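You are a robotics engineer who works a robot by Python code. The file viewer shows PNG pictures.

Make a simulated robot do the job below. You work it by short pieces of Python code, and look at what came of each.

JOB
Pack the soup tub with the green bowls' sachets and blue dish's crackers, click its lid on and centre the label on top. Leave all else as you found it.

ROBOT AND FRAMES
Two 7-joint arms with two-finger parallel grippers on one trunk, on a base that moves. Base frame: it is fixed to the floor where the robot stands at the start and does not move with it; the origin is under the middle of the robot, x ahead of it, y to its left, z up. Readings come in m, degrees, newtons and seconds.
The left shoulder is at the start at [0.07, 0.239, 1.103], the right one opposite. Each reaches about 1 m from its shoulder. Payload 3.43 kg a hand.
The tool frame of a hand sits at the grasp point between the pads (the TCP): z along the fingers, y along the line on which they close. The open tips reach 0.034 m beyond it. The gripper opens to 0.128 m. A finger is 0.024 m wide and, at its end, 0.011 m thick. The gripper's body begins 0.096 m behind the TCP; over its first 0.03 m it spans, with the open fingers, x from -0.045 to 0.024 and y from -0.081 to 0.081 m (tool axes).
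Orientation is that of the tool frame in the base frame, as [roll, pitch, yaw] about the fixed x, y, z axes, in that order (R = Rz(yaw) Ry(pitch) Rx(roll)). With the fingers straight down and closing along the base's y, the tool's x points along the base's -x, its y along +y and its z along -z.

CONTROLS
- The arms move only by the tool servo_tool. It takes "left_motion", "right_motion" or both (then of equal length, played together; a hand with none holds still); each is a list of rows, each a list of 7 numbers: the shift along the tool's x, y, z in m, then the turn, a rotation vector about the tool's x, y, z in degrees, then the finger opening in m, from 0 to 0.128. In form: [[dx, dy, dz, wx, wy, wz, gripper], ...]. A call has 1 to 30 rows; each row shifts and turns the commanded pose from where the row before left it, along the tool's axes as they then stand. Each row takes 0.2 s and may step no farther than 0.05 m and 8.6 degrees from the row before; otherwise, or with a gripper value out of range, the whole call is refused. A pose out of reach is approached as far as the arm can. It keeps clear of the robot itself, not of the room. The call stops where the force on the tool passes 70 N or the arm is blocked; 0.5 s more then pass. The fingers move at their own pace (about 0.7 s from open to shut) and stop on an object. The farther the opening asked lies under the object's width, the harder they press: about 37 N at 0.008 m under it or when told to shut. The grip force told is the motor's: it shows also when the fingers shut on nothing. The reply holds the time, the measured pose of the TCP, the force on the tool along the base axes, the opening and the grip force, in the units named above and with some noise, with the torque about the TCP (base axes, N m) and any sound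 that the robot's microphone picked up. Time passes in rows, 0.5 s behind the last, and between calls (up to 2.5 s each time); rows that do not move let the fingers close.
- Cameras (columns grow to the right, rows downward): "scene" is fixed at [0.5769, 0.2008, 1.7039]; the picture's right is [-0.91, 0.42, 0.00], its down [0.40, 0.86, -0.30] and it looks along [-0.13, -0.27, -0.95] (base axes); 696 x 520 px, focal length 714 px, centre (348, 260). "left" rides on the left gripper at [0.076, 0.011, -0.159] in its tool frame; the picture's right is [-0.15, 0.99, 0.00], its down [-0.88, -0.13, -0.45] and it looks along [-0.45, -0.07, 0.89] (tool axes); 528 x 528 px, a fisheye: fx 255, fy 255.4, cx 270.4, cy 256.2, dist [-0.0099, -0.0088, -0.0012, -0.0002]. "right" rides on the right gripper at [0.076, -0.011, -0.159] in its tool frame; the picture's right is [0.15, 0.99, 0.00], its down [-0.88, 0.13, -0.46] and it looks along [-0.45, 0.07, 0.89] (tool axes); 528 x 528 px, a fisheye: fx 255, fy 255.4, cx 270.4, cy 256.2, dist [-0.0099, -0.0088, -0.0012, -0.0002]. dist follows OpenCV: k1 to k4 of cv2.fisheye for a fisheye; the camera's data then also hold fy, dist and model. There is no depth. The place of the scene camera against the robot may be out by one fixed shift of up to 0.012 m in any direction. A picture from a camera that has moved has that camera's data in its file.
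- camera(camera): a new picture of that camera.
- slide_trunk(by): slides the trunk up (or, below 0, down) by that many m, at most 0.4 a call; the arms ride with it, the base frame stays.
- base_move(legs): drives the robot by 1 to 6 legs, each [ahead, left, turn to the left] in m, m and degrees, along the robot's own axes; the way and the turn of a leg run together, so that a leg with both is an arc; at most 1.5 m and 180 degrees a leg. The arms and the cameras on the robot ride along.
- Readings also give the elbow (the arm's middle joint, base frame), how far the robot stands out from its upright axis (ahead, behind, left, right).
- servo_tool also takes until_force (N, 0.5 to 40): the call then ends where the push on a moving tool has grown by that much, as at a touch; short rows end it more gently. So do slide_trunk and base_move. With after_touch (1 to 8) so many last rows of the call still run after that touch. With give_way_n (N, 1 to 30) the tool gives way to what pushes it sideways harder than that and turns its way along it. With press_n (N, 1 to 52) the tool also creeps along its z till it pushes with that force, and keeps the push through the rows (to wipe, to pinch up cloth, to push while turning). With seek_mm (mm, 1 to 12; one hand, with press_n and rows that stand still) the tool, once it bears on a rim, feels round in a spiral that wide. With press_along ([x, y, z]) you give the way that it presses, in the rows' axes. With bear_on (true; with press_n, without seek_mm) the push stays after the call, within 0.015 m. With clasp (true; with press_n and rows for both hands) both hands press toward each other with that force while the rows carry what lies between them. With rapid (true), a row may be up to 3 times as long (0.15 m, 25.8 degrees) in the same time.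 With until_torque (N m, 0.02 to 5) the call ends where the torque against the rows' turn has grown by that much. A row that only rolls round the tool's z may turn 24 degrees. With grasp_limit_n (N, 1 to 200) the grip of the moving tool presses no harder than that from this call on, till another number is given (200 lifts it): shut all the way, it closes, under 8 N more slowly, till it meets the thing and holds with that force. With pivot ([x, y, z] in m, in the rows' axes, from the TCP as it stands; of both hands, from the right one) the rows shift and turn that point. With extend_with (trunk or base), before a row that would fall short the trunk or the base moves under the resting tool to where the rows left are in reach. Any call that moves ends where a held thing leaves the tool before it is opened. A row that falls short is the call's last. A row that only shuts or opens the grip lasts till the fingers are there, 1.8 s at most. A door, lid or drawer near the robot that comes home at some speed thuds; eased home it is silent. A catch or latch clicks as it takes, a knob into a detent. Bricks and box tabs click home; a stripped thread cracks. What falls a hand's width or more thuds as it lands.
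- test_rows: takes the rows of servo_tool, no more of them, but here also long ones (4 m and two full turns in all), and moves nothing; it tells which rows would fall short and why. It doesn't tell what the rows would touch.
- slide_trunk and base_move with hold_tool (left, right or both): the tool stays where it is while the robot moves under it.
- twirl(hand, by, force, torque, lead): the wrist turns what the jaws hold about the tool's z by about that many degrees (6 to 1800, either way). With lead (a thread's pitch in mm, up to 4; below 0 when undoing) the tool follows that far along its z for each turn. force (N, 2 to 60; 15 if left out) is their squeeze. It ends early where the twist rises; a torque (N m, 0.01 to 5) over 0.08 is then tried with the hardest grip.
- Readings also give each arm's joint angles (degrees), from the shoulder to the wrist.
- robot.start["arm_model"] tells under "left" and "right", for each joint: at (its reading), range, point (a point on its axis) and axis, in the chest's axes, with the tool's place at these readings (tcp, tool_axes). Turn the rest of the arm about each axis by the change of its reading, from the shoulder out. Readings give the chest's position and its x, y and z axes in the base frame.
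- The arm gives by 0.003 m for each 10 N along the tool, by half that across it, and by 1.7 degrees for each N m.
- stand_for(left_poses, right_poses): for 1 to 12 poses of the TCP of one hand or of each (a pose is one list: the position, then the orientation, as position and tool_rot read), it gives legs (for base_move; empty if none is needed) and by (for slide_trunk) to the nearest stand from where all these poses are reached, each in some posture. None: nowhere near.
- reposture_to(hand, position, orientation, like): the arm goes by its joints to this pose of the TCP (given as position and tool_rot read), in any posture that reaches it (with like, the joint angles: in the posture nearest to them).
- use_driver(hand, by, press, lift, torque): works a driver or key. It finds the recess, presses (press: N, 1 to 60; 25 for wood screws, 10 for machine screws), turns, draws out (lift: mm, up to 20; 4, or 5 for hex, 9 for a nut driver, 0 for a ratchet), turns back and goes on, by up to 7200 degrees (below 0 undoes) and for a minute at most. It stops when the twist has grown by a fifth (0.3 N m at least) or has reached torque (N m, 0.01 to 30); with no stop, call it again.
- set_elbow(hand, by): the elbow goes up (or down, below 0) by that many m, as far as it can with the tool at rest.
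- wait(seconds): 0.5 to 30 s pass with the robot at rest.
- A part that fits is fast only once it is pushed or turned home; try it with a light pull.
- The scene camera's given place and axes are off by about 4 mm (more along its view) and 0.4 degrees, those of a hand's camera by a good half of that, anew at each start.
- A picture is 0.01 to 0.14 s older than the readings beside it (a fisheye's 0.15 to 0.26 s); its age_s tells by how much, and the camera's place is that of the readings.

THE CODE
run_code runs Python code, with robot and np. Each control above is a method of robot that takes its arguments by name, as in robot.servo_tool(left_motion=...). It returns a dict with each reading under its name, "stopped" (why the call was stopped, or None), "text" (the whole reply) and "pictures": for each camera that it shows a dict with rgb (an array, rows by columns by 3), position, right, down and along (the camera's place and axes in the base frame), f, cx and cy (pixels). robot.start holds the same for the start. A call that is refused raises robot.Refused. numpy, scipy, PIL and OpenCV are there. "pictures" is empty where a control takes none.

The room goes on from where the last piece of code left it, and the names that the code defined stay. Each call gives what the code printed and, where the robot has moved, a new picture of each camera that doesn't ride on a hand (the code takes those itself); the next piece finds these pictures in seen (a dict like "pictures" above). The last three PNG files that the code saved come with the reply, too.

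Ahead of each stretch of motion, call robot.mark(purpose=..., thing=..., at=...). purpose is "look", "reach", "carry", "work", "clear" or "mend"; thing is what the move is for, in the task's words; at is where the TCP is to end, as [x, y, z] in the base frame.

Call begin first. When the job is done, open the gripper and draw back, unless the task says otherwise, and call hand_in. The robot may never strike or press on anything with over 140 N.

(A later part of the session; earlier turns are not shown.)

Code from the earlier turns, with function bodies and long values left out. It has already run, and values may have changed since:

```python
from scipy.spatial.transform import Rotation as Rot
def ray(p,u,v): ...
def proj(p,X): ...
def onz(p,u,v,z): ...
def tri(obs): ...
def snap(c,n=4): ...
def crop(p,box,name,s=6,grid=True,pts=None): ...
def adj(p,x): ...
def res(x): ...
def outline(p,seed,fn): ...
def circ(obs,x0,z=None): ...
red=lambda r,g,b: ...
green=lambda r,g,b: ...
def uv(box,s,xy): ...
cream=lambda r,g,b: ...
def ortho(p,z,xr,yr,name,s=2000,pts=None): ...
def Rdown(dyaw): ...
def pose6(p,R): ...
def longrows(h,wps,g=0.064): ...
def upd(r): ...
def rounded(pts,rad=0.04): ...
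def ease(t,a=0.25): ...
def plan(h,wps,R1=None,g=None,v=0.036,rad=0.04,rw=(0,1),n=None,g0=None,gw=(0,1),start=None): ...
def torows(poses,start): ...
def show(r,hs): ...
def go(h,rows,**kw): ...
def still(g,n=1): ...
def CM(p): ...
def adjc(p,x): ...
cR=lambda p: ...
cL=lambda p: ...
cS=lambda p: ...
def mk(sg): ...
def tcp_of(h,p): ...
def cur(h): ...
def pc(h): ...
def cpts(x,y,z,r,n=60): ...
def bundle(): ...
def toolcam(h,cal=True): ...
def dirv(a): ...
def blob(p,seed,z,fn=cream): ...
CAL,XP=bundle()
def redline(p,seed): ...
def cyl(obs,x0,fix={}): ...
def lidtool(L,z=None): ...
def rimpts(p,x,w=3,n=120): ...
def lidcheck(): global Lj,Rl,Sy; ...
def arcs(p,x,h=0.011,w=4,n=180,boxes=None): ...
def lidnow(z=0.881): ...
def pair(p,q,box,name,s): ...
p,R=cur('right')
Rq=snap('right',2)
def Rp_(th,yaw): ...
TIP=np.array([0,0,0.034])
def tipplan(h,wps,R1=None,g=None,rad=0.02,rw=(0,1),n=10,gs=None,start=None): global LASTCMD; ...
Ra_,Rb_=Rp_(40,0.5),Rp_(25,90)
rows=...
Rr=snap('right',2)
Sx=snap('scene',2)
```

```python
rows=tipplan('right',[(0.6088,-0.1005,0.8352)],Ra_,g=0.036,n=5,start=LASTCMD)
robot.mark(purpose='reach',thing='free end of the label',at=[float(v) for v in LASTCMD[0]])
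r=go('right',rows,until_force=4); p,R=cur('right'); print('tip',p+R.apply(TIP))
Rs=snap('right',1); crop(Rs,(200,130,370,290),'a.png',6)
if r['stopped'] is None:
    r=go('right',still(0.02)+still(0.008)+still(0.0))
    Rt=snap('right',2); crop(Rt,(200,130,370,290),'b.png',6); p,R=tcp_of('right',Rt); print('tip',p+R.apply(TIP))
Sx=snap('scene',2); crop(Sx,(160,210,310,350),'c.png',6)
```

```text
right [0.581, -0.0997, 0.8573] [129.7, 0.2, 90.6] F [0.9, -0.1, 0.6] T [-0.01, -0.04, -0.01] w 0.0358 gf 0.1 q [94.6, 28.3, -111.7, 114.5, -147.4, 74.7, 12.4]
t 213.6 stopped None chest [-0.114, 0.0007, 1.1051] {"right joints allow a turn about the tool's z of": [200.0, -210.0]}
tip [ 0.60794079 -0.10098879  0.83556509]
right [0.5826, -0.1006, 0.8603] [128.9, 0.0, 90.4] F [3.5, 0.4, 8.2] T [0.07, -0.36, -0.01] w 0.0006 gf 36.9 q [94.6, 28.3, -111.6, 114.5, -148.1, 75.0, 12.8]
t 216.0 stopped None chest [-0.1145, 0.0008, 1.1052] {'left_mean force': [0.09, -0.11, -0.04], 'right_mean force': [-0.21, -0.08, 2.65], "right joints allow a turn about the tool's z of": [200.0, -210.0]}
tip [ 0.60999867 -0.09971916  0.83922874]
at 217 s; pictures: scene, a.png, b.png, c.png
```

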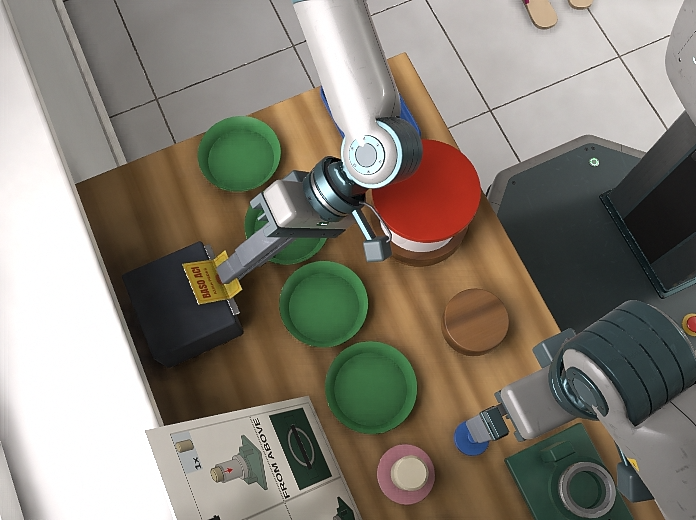

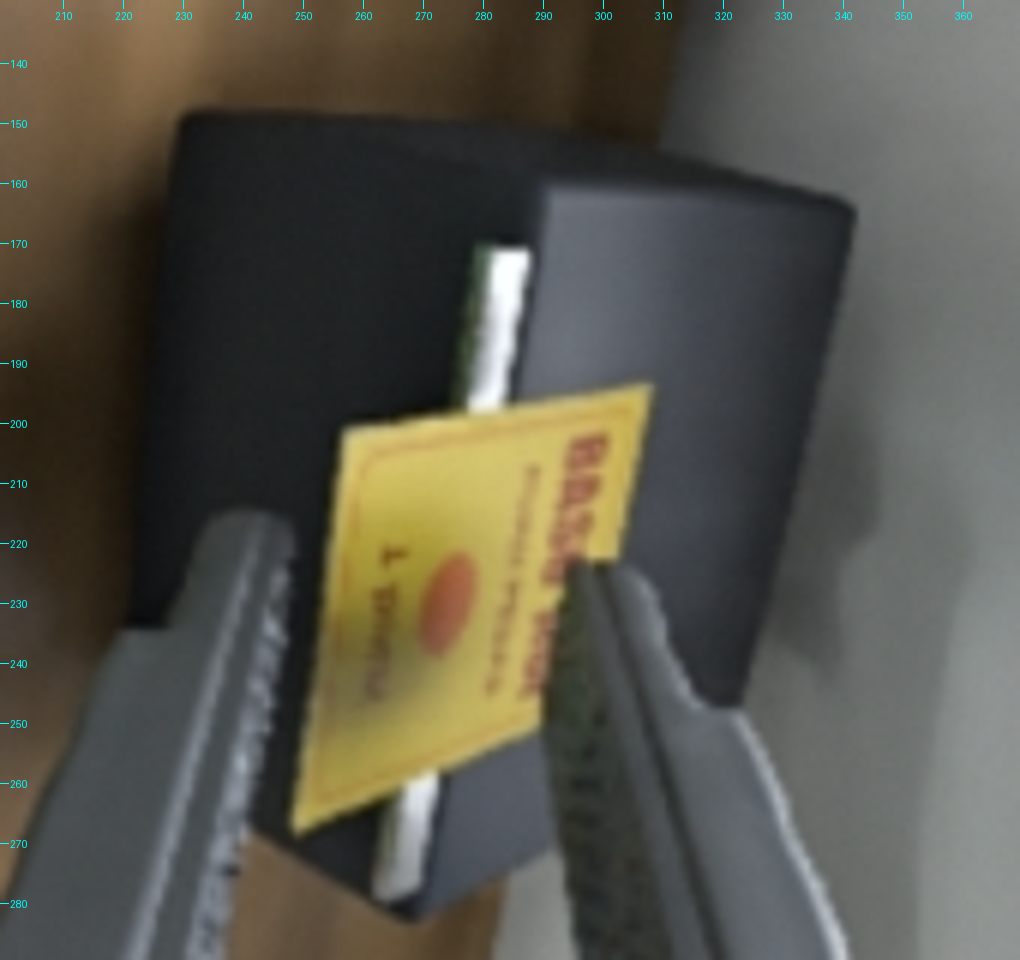

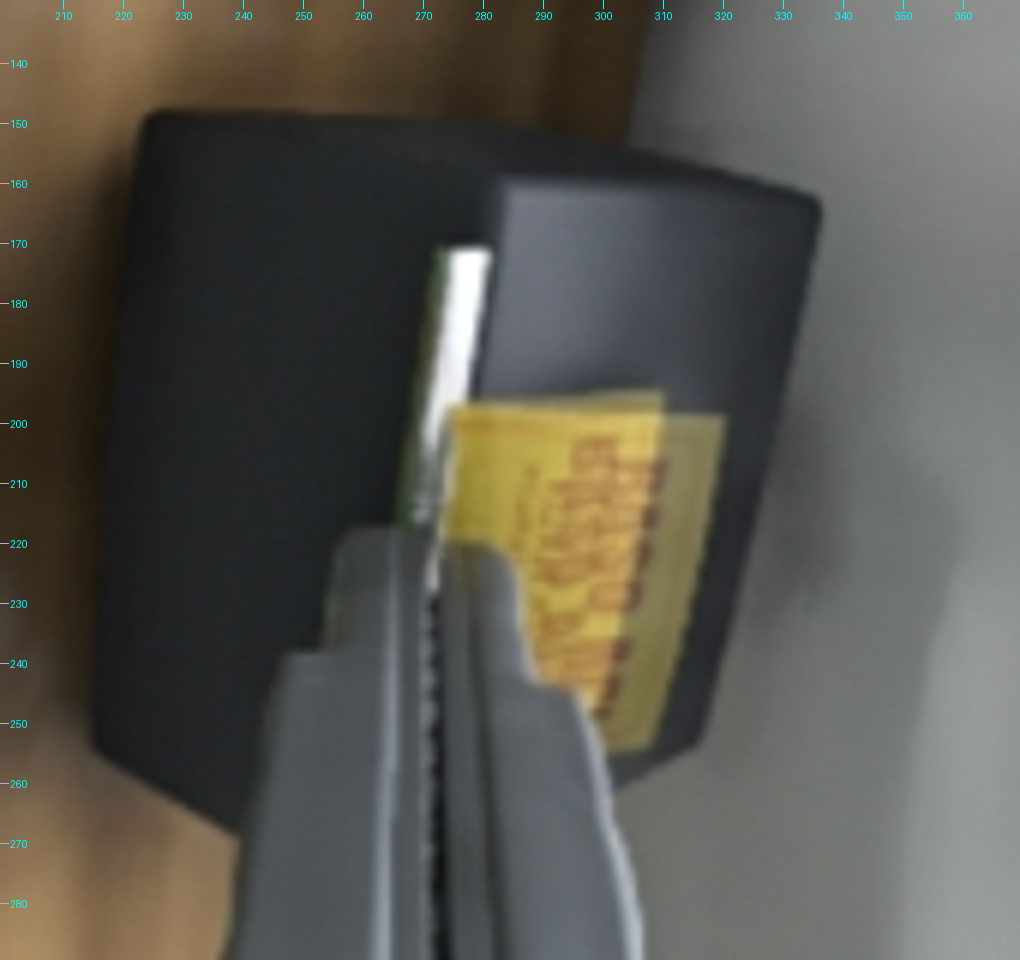

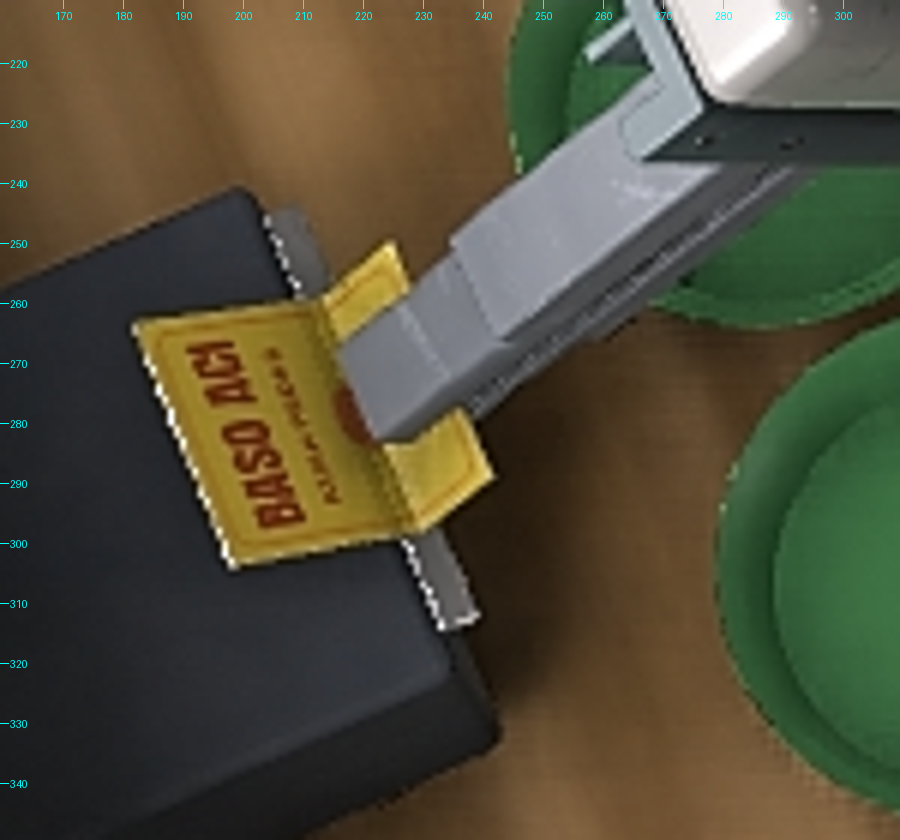

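```python
rows=tipplan('right',[(0.6088,-0.1005,0.86),(0.602,-0.1005,0.90)],Ra_,g=0.0,n=6,start=LASTCMD)
robot.mark(purpose='carry',thing='label onto the lid',at=[0.338,-0.135,0.90])
r=go('right',rows); p,R=cur('right'); print('tip',p+R.apply(TIP))
Rt=snap('right',1); crop(Rt,(200,130,370,290),'b.png',6)
Sx=snap('scene',1); crop(Sx,(160,190,310,330),'c.png',6)
```

```text
right [0.5755, -0.0996, 0.9212] [129.7, 0.3, 90.5] F [0.1, -0.2, 0.0] T [-0.05, 0.01, -0.01] w 0.0007 gf 37.2 q [101.2, 29.3, -108.9, 117.4, -139.5, 76.6, 9.8]
t 218.5 stopped None chest [-0.1137, 0.0006, 1.1032] {"right joints allow a turn about the tool's z of": [210.0, -210.0]}
tip [ 0.60218216 -0.10011684  0.90046662]
at 219 s; pictures: scene, b.png, c.png
```

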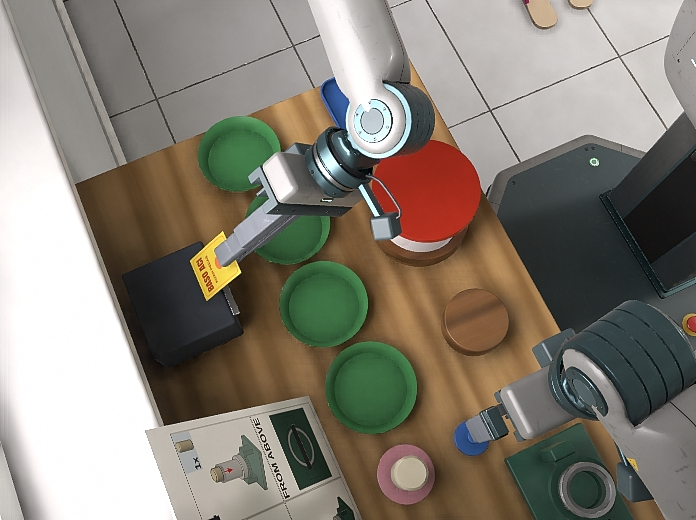

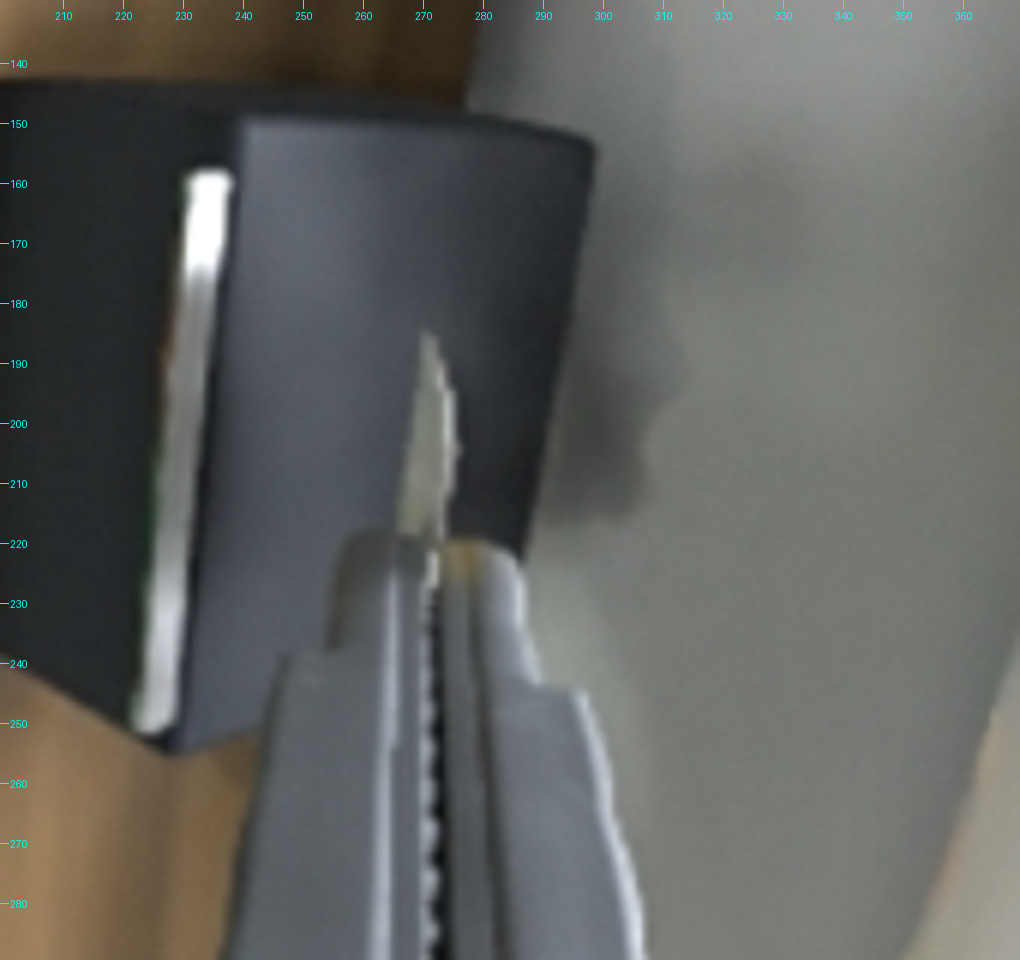

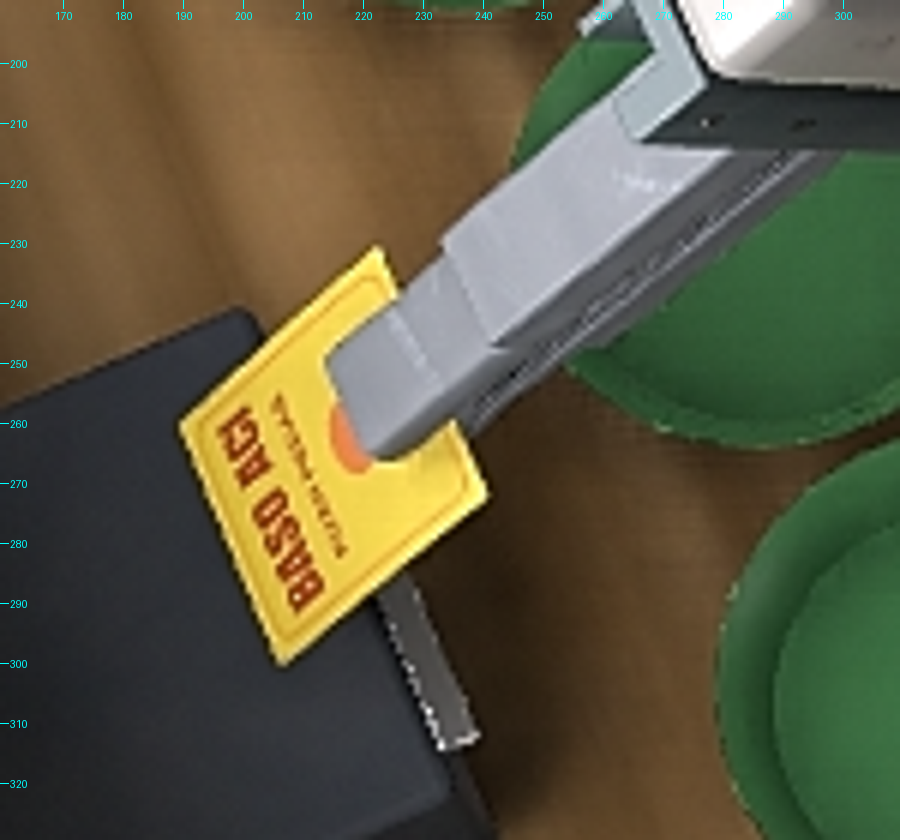

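```python
def onplane(p,u,v,o,n):
    d=ray(p,u,v); c=np.array(p['position']); return c+d*((o-c)@n)/(d@n)
p,R=tcp_of('right',Rt)
for q in uv((160,190),6,[(380,245),(490,493),(283,667),(178,426)]):
    print(R.inv().apply(onplane(cS(Sx),*q,p,R.apply([0,1,0]))-p).round(4))
Rb_=Rp_(18,90)
rows=tipplan('right',[(0.59,-0.1005,0.945),(0.3385,-0.105,0.945),(0.3385,-0.105,0.915)],Rb_,g=0.0,n=18,rad=0.035,rw=(0.0,0.92),start=LASTCMD)
print(max(np.linalg.norm(r[3:6]) for r in rows)); tr=robot.test_rows(right_motion=rows)['text']; print(tr)
if tr.startswith('every'):
    robot.mark(purpose='carry',thing='label onto the lid',at=[float(v) for v in LASTCMD[0]])
    r=go('right',rows); p,R=cur('right'); print('tip',p+R.apply(TIP))
    Ru=snap('right',2); crop(Ru,(150,110,370,320),'b.png',5)
    Sx=snap('scene',2); crop(Sx,(355,120,495,260),'c.png',7)
```

```text
[-0.0265 -0.      0.0171]
[ 0.0292 -0.      0.017 ]
[0.0309 0.     0.0846]
[-0.0252  0.      0.0854]
6.507846600008558
every row is in reach
right [0.3366, -0.1368, 0.925] [108.3, 0.2, -179.7] F [-0.6, -0.2, 0.1] T [0.0, 0.01, 0.02] w 0.0007 gf 37.0 q [117.6, 57.8, -145.8, 125.8, -160.6, -28.9, -38.8]
t 226.6 stopped None chest [-0.1148, -0.0004, 1.1033] {"right joints allow a turn about the tool's z of": [210.0, -130.0]}
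tip [ 0.3376408  -0.10633721  0.91338817]
at 227 s; pictures: scene, b.png, c.png
```

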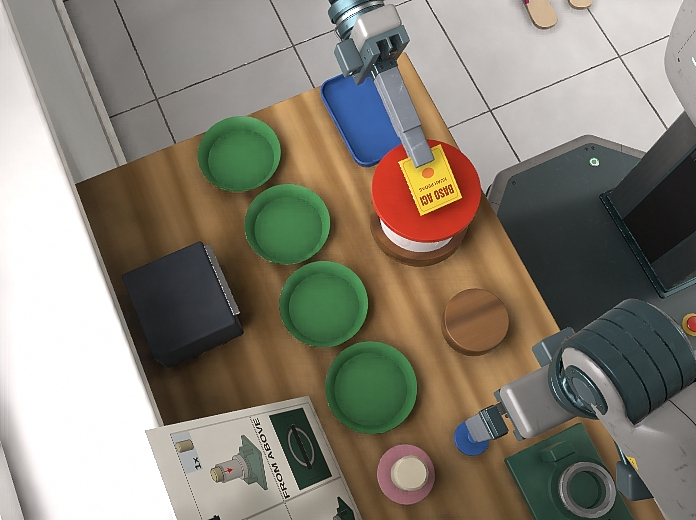

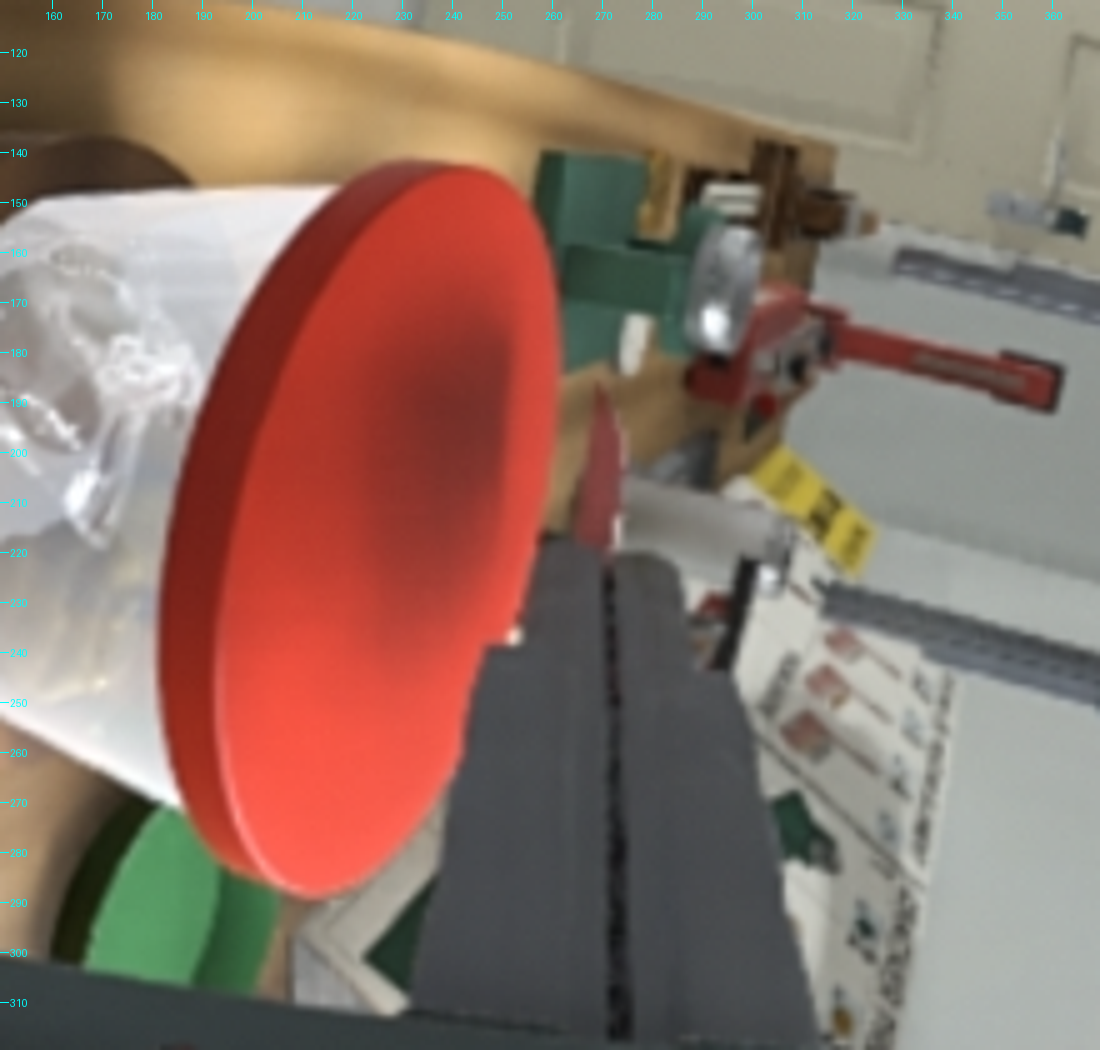

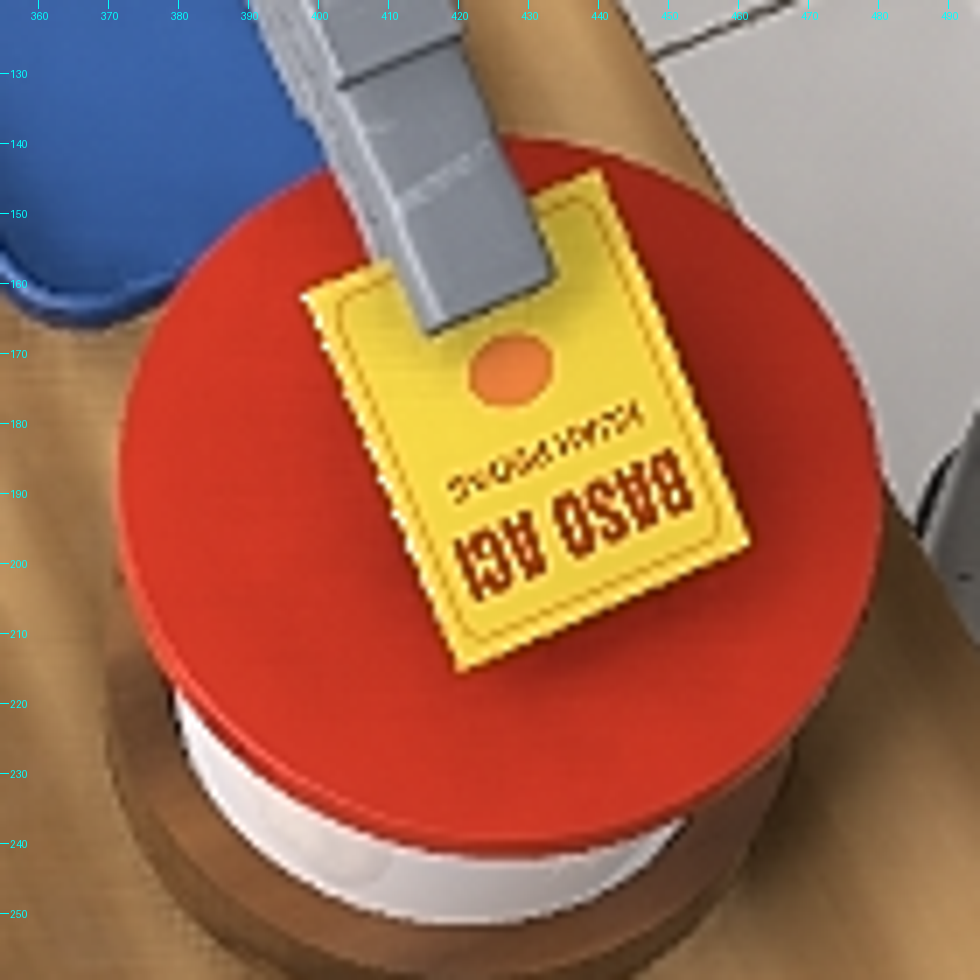

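```python
cs=uv((355,120),7,[(601,168),(752,543),(456,674),(300,294)])
print(tri([(cS(Sx),*cs[1]),(cR(Ru),269,185.5)]),tri([(cS(Sx),*cs[2]),(cR(Ru),264.3,217)]))
p,R=tcp_of('right',Ru)
for q,off in zip(cs,(0,-0.005,-0.005,0)):
    X=onplane(cS(Sx),*q,p+R.apply([0,off,0]),R.apply([0,1,0])); print(X.round(4),R.inv().apply(X-p).round(4))
x=[0.3385,-0.089,0.875,0.0677,0.011]
o=(cS(Sx),arcs(cS(Sx),x)); print('scene',cyl([o],x,{2:0.875,4:0.011}))
o2=(cR(Ru),arcs(cR(Ru),x,w=5)); print('right',cyl([o2],x,{3:0.0677}))
print(LASTCMD[0]+LASTCMD[1].apply(TIP))
```

```text
(array([ 0.3094, -0.0535,  0.8918]), [[-0.7, 0.2], [0.4, -0.8]]) (array([ 0.3555, -0.0508,  0.8882]), [[8.5, -0.9], [-3.6, 9.1]])
[ 0.3086 -0.1186  0.9174] [0.0292 0.     0.0212]
[ 0.3082 -0.0537  0.8907] [ 0.0293 -0.005   0.0912]
[ 0.366  -0.0533  0.8906] [-0.0285 -0.005   0.0915]
[ 0.3663 -0.1187  0.9175] [-0.0286  0.      0.0209]
scene (array([ 0.3383, -0.0887,  0.875 ,  0.0679,  0.011 ]), np.float64(0.00016))
right (array([ 0.3375, -0.0914,  0.8745,  0.0677,  0.0093]), np.float64(0.00021))
[ 0.3385 -0.105   0.915 ]
at 227 s; pictures: none, as the robot has not moved
```

```python
c0=LASTCMD
rows=tipplan('right',[(0.3394,-0.1053,0.899),(0.3394,-0.1077,0.8912)],Rb_,g=0.0,n=6,rad=0.004,start=c0)
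tr=robot.test_rows(right_motion=rows)['text']; print(tr)
if tr.startswith('every'):
    robot.mark(purpose='carry',thing='label onto the lid',at=[float(v) for v in LASTCMD[0]])
    r=go('right',rows,until_force=4); p,R=cur('right'); print('tip',p+R.apply(TIP))
    Ru=snap('right',2); crop(Ru,(150,110,370,320),'b.png',5)
    Sx=snap('scene',2); crop(Sx,(355,120,495,260),'c.png',7,pts=proj(cS(Sx),np.array([[0.3383+a*0.0283,-0.0887+b*0.0353,0.876] for a in (-1,1) for b in (-1,1)])))
else: LASTCMD=c0
```

```text
every row is in reach
right [0.3381, -0.14, 0.9001] [108.3, 0.2, -179.7] F [0.6, 0.0, 0.4] T [0.01, -0.01, 0.03] w 0.0007 gf 36.7 q [113.4, 57.8, -144.7, 124.2, -160.7, -29.1, -41.5]
t 231.9 stopped None chest [-0.1148, -0.0004, 1.1033] {"right joints allow a turn about the tool's z of": [210.0, -130.0]}
tip [ 0.3387498  -0.106921    0.88838685]
at 233 s; pictures: scene, b.png, c.png
```

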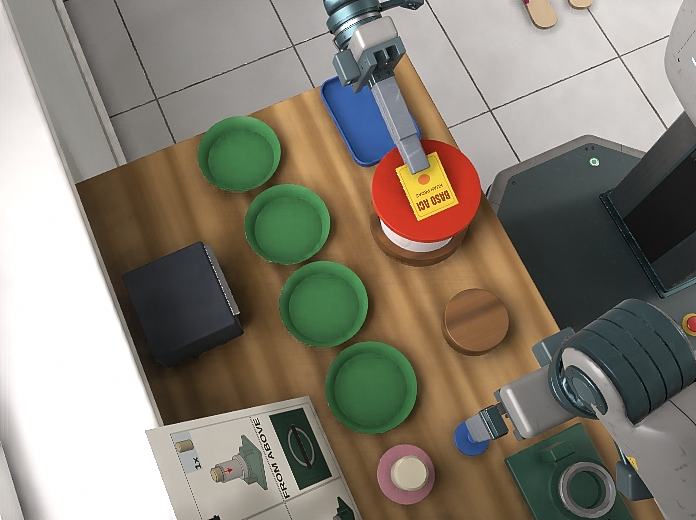

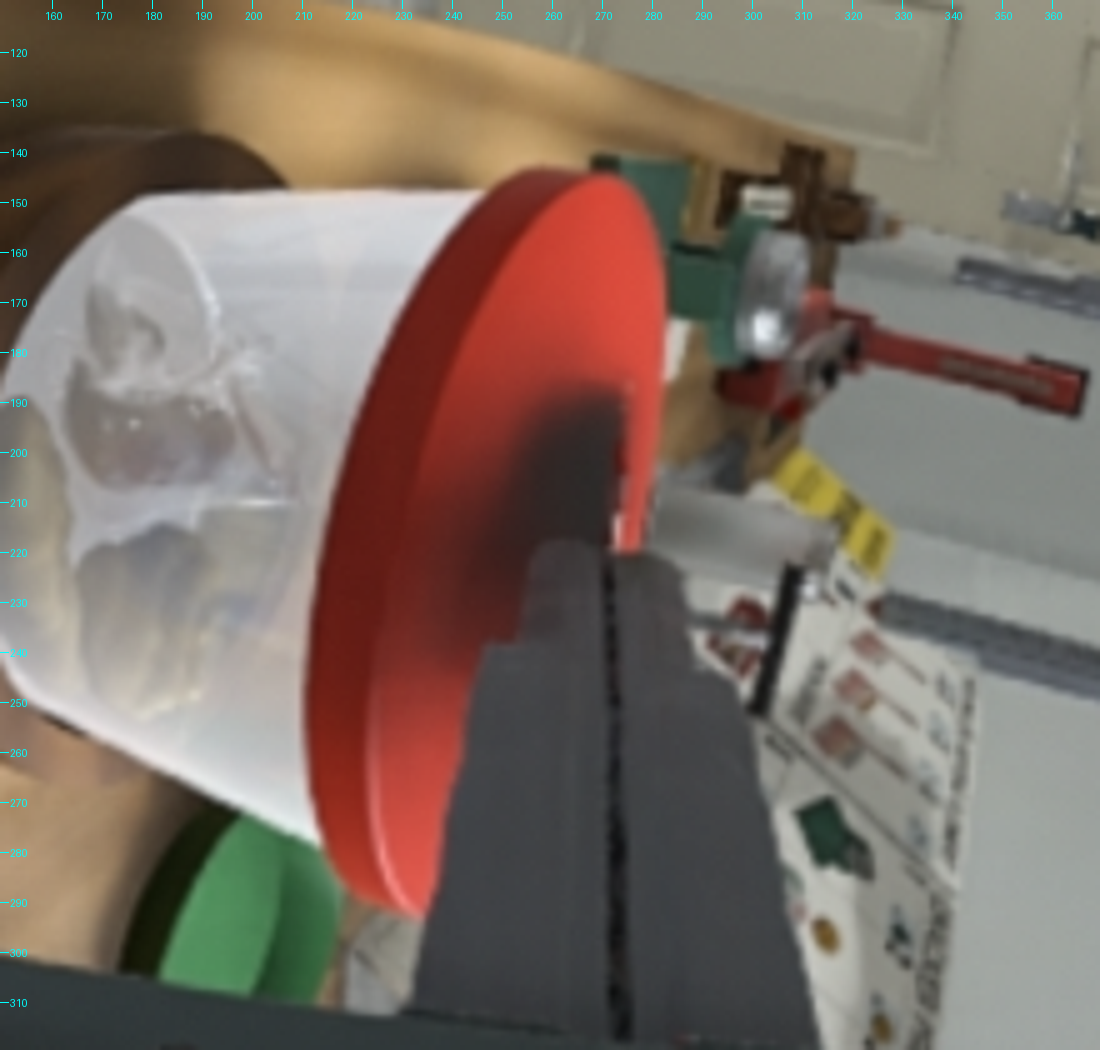

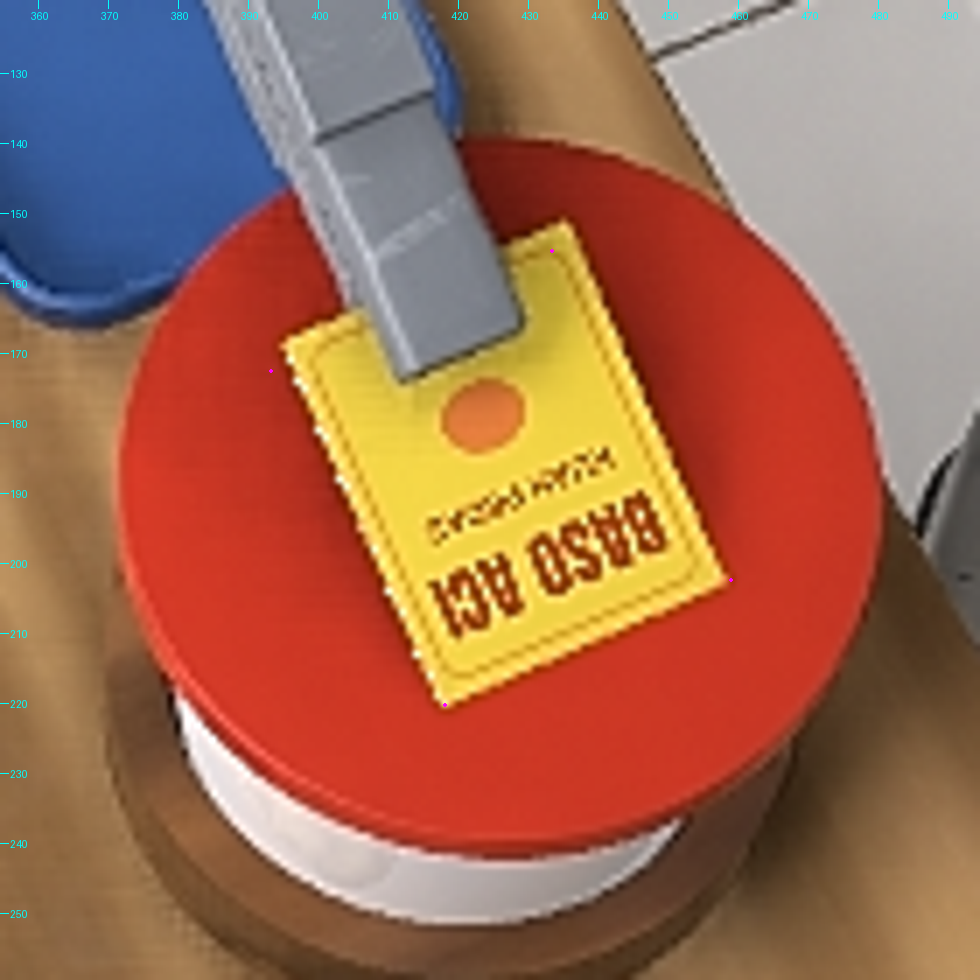

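```python
t=[0.3382,-0.0585]
rows=plan('left',[(*t,0.955),(*t,0.922)],Rdown(-90),g=0.012,g0=0.128,gw=(0,0.4),rad=0.03,v=0.034)
print(len(rows),robot.test_rows(left_motion=rows)['text'])
robot.mark(purpose='reach',thing='leading end of the label on the lid',at=[*t,0.922])
r=go('left',rows); pc('left')
Lo=snap('left',1); crop(Lo,(170,150,370,330),'a.png',5)
Ru=snap('right',1); crop(Ru,(150,110,370,320),'b.png',5)
```

```text
11 every row is in reach
left [0.3383, -0.055, 0.923] [-179.9, 0.1, 89.9] F [-0.1, 0.4, -0.5] T [-0.01, -0.03, -0.01] w 0.0114 gf 0.1 q [93.4, 10.0, -84.3, 112.6, 95.3, -94.3, 12.8]
t 238.8 stopped None chest [-0.1143, -0.0014, 1.1024] {"left joints allow a turn about the tool's z of": [180.0, -160.0]}
left pose [ 0.3385 -0.054   0.9232] [-179.81    0.23   89.97]
at 239 s; pictures: scene, a.png, b.png
```

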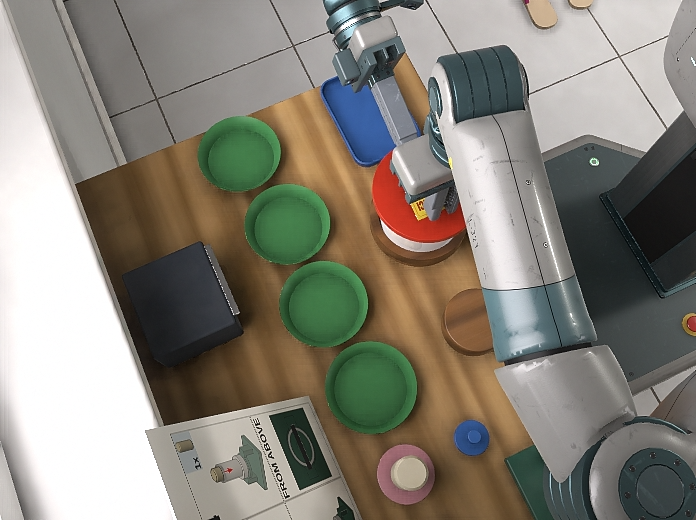

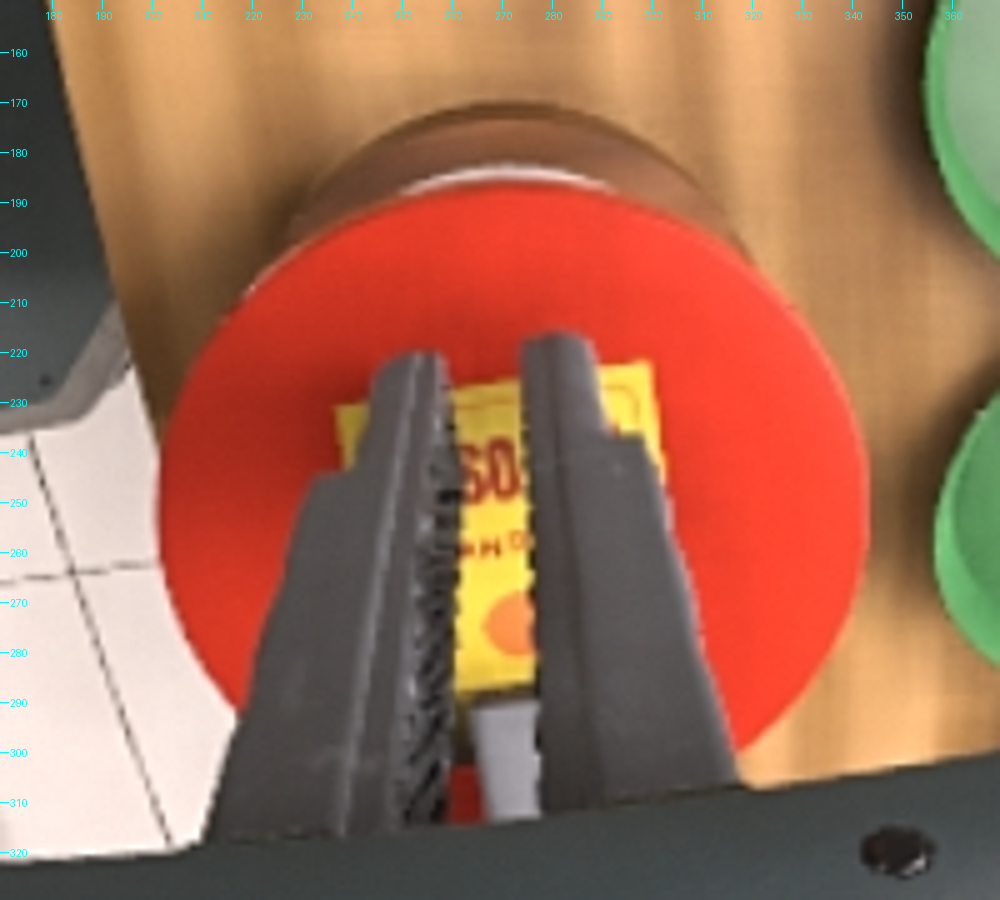

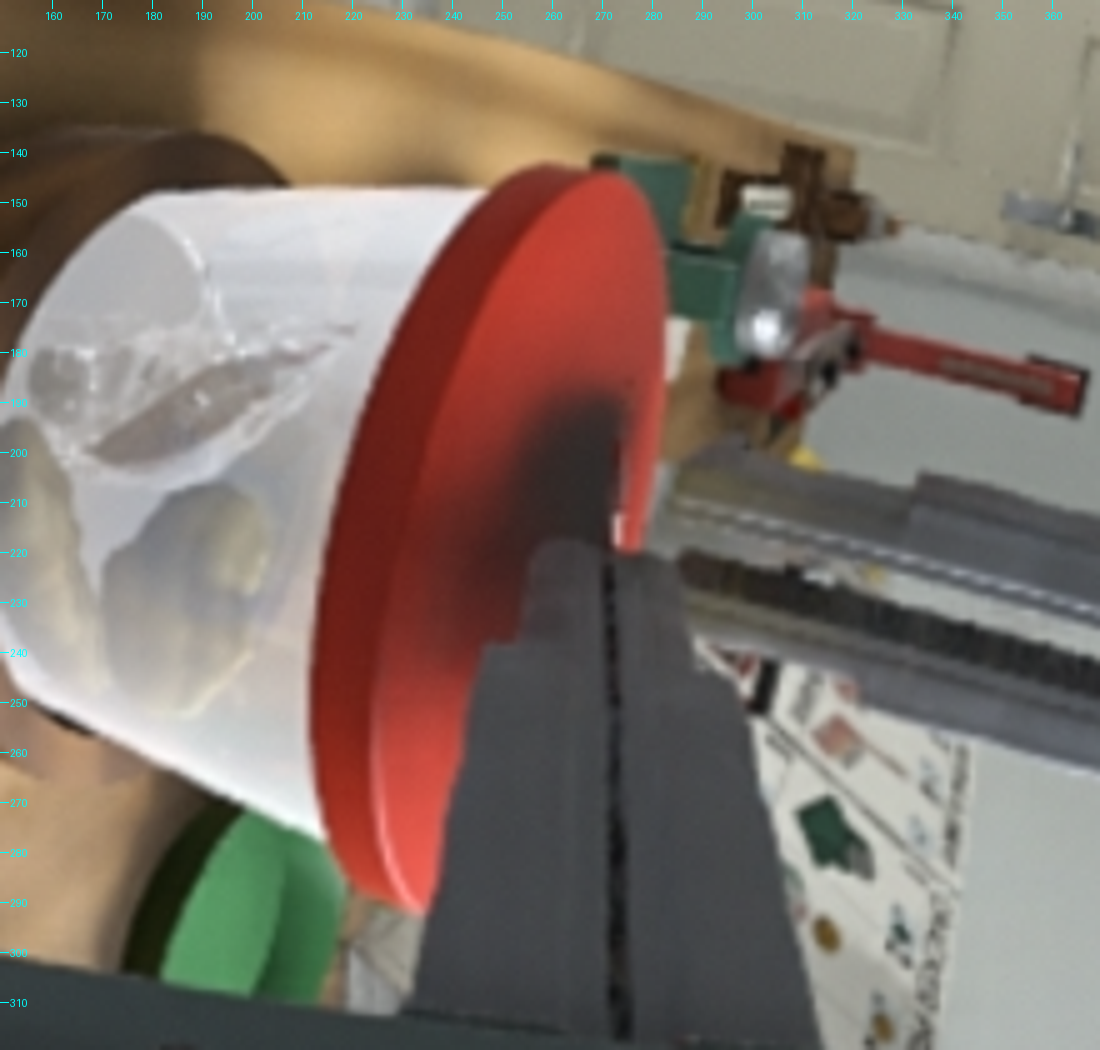

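```python
robot.mark(purpose='work',thing='press the label onto the lid',at=[0.3382,-0.0615,0.91])
r=go('left',[[-0.003,0,0.002,0,0,0,0.012],[-0.003,0,0.003,0,0,0,0.012],[-0.001,0,0.003,0,0,0,0.012]]+[[0,0,0.0015,0,0,0,0.012]]*7,until_force=3); pc('left')
r=go('left',still(0.012,4),press_n=6,bear_on=True); pc('left')
Lo=snap('left',1); crop(Lo,(170,150,370,330),'a.png',5)
Ru=snap('right',1); crop(Ru,(150,110,370,320),'b.png',5); p,R=tcp_of('right',Ru); print('tip',p+R.apply(TIP),r['right_contact_force'])
```

```text
left [0.3375, -0.0623, 0.9113] [-179.9, 0.1, 89.9] F [0.6, 0.0, 0.2] T [0.02, 0.06, 0.02] w 0.0114 gf 0.0 q [92.4, 8.9, -85.2, 111.8, 93.9, -93.7, 13.1]
t 241.6 stopped stopped in row 8 (left hand): the force on the tool changed by as much as was asked; the commanded pose now lies on the row's line, as far along as the tool got chest [-0.1143, -0.0015, 1.1024] {"left joints allow a turn about the tool's z of": [180.0, -160.0], 'stopped in row 8 (left hand)': "the force on the tool changed by as much as was asked; the commanded pose now lies on the row's line, as far along as the tool got"}
left pose [ 0.3388 -0.063   0.9108] [-179.97    0.14   90.05]
left [0.3375, -0.0633, 0.909] [180.0, 0.2, 89.9] F [1.7, -0.2, 6.3] T [0.0, 0.0, -0.04] w 0.0113 gf 0.0 q [92.3, 8.8, -85.3, 111.8, 93.7, -93.6, 13.1]
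t 242.7 stopped None chest [-0.1145, -0.0014, 1.1025] {'left_mean force': [0.72, 0.03, 3.43], 'left_still pressing with': 6, 'right_mean force': [0.27, 0.51, -0.26], "left joints allow a turn about the tool's z of": [180.0, -160.0]}
left pose [ 0.339  -0.0646  0.909 ] [179.95   0.24  90.08]
tip [ 0.33887395 -0.10724078  0.88824899] [-0.6, 0.4, 0.1]
at 243 s; pictures: scene, a.png, b.png
```

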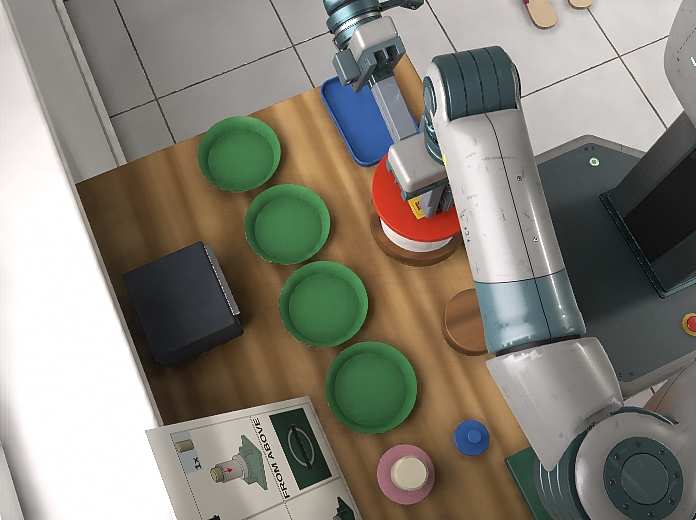

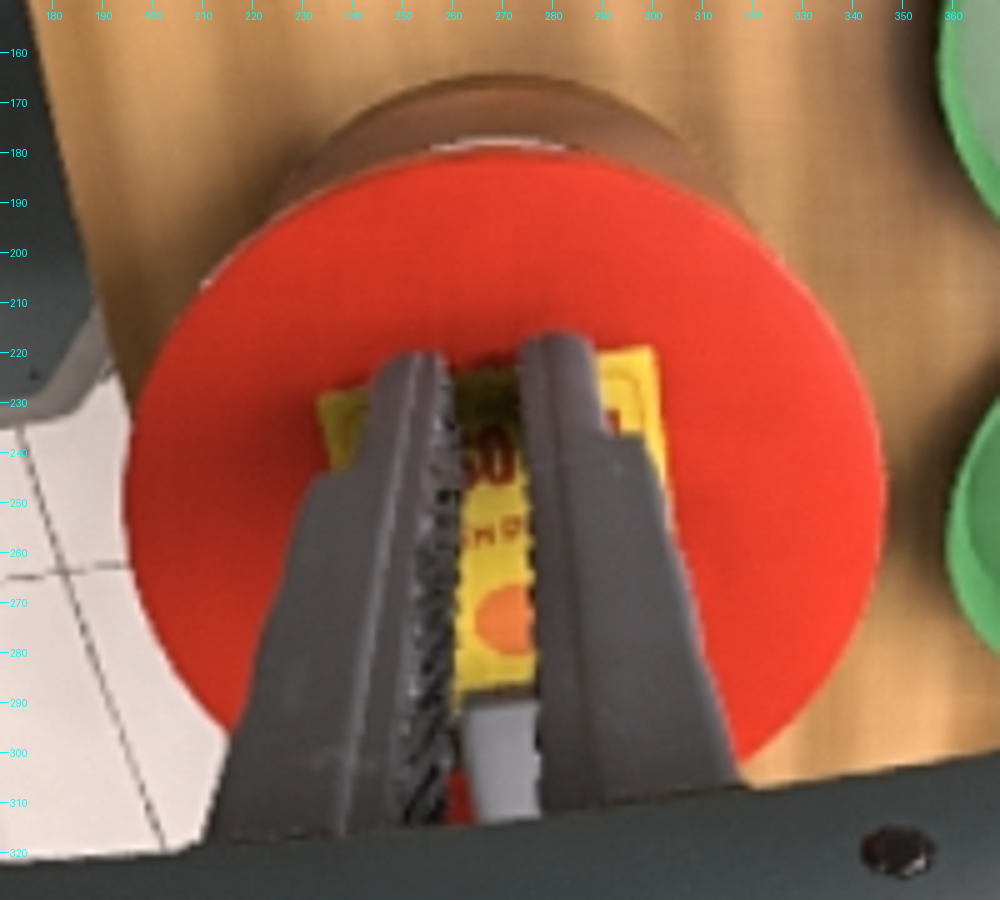

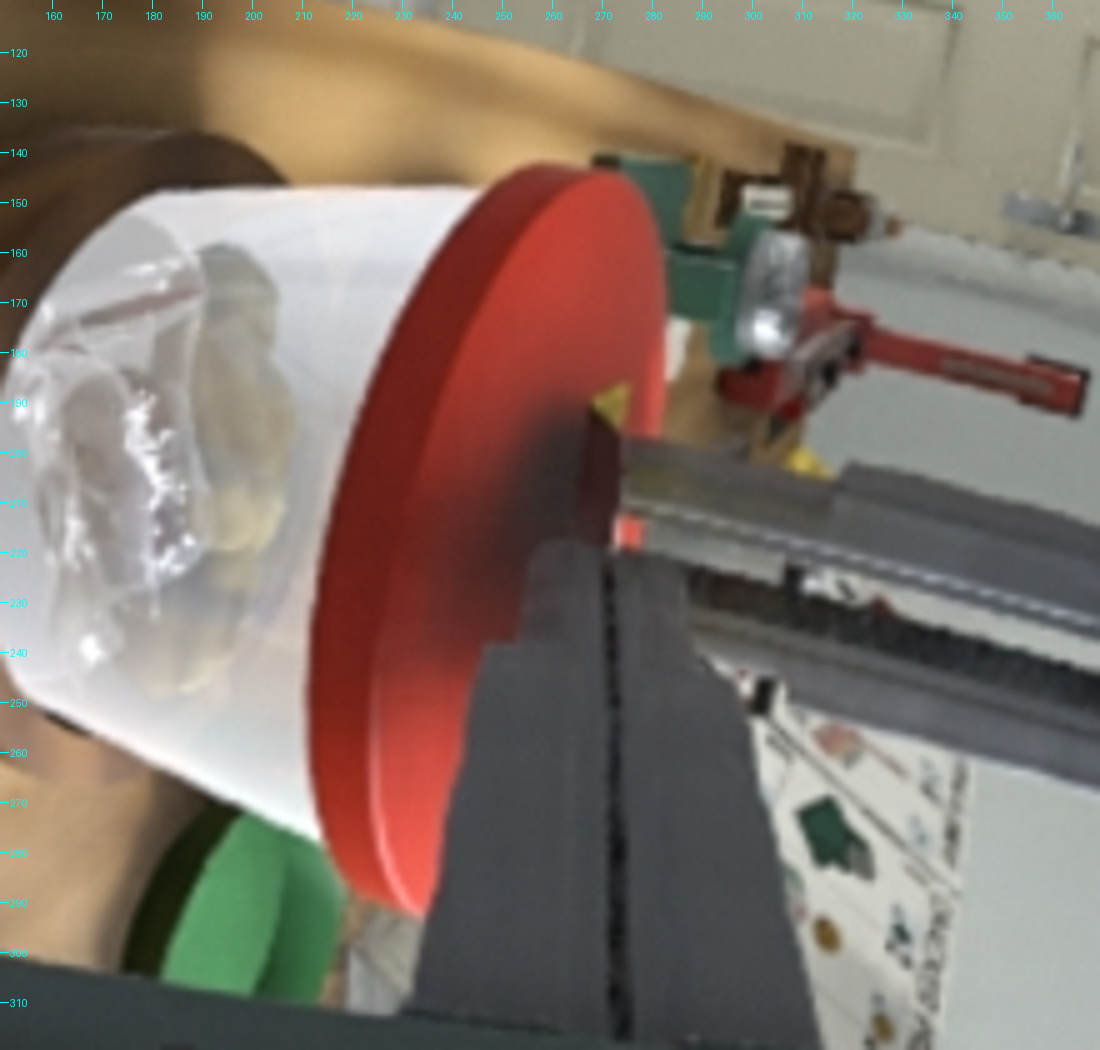

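```python
rows=[[0,0.002,0,0,0,0,0.007]]+still(0.007)
robot.mark(purpose='clear',thing='label on the lid',at=[0.345,-0.28,0.945])
r=go('right',rows)
if r['right_gripper_width']>0.005:
    rows=[[0,-0.0005,-0.003,0,0,0,0.007],[0,-0.001,-0.006,0,0,0,0.007],[0,-0.001,-0.009,0,0,0,0.007],[0,0,-0.014,0,0,0,0.007],[-0.001,0,-0.022,0,0,0,0.007],[-0.002,0.001,-0.028,0,0,0,0.02],[-0.002,0.001,-0.028,0,0,0,0.035],[-0.001,0,-0.022,0,0,0,0.05],[0,0,-0.012,0,0,0,0.06],[0,0,-0.004,0,0,0,0.06]]
    tr=robot.test_rows(right_motion=rows)['text']; print(tr)
    if tr.startswith('every'):
        r=go('right',rows); show(r,['left'])
Lo=snap('left',1); crop(Lo,(170,150,370,330),'a.png',5)
Ru=snap('right',2); crop(Ru,(190,130,320,250),'b.png',8)
```

```text
right [0.339, -0.1393, 0.9019] [108.3, 0.1, -179.7] F [1.0, 0.3, 0.3] T [-0.02, -0.02, -0.01] w 0.0067 gf 0.1 q [113.6, 57.7, -144.6, 124.4, -160.6, -28.9, -41.3]
t 244.2 stopped None chest [-0.1146, -0.0014, 1.1024] {'left_still pressing with': 6, "right joints allow a turn about the tool's z of": [210.0, -130.0]}
right hand would fall short: row 4, 5, 6, 7, 8, 9 (row 4: joint 3, 5 at its end (1 is at the shoulder); short by 0.011 m and 0.0 degrees; another posture of the arm reaches the last pose; with extend_with the robot looks for a place from which the rows are in reach)
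at 245 s; pictures: scene, a.png, b.png
```

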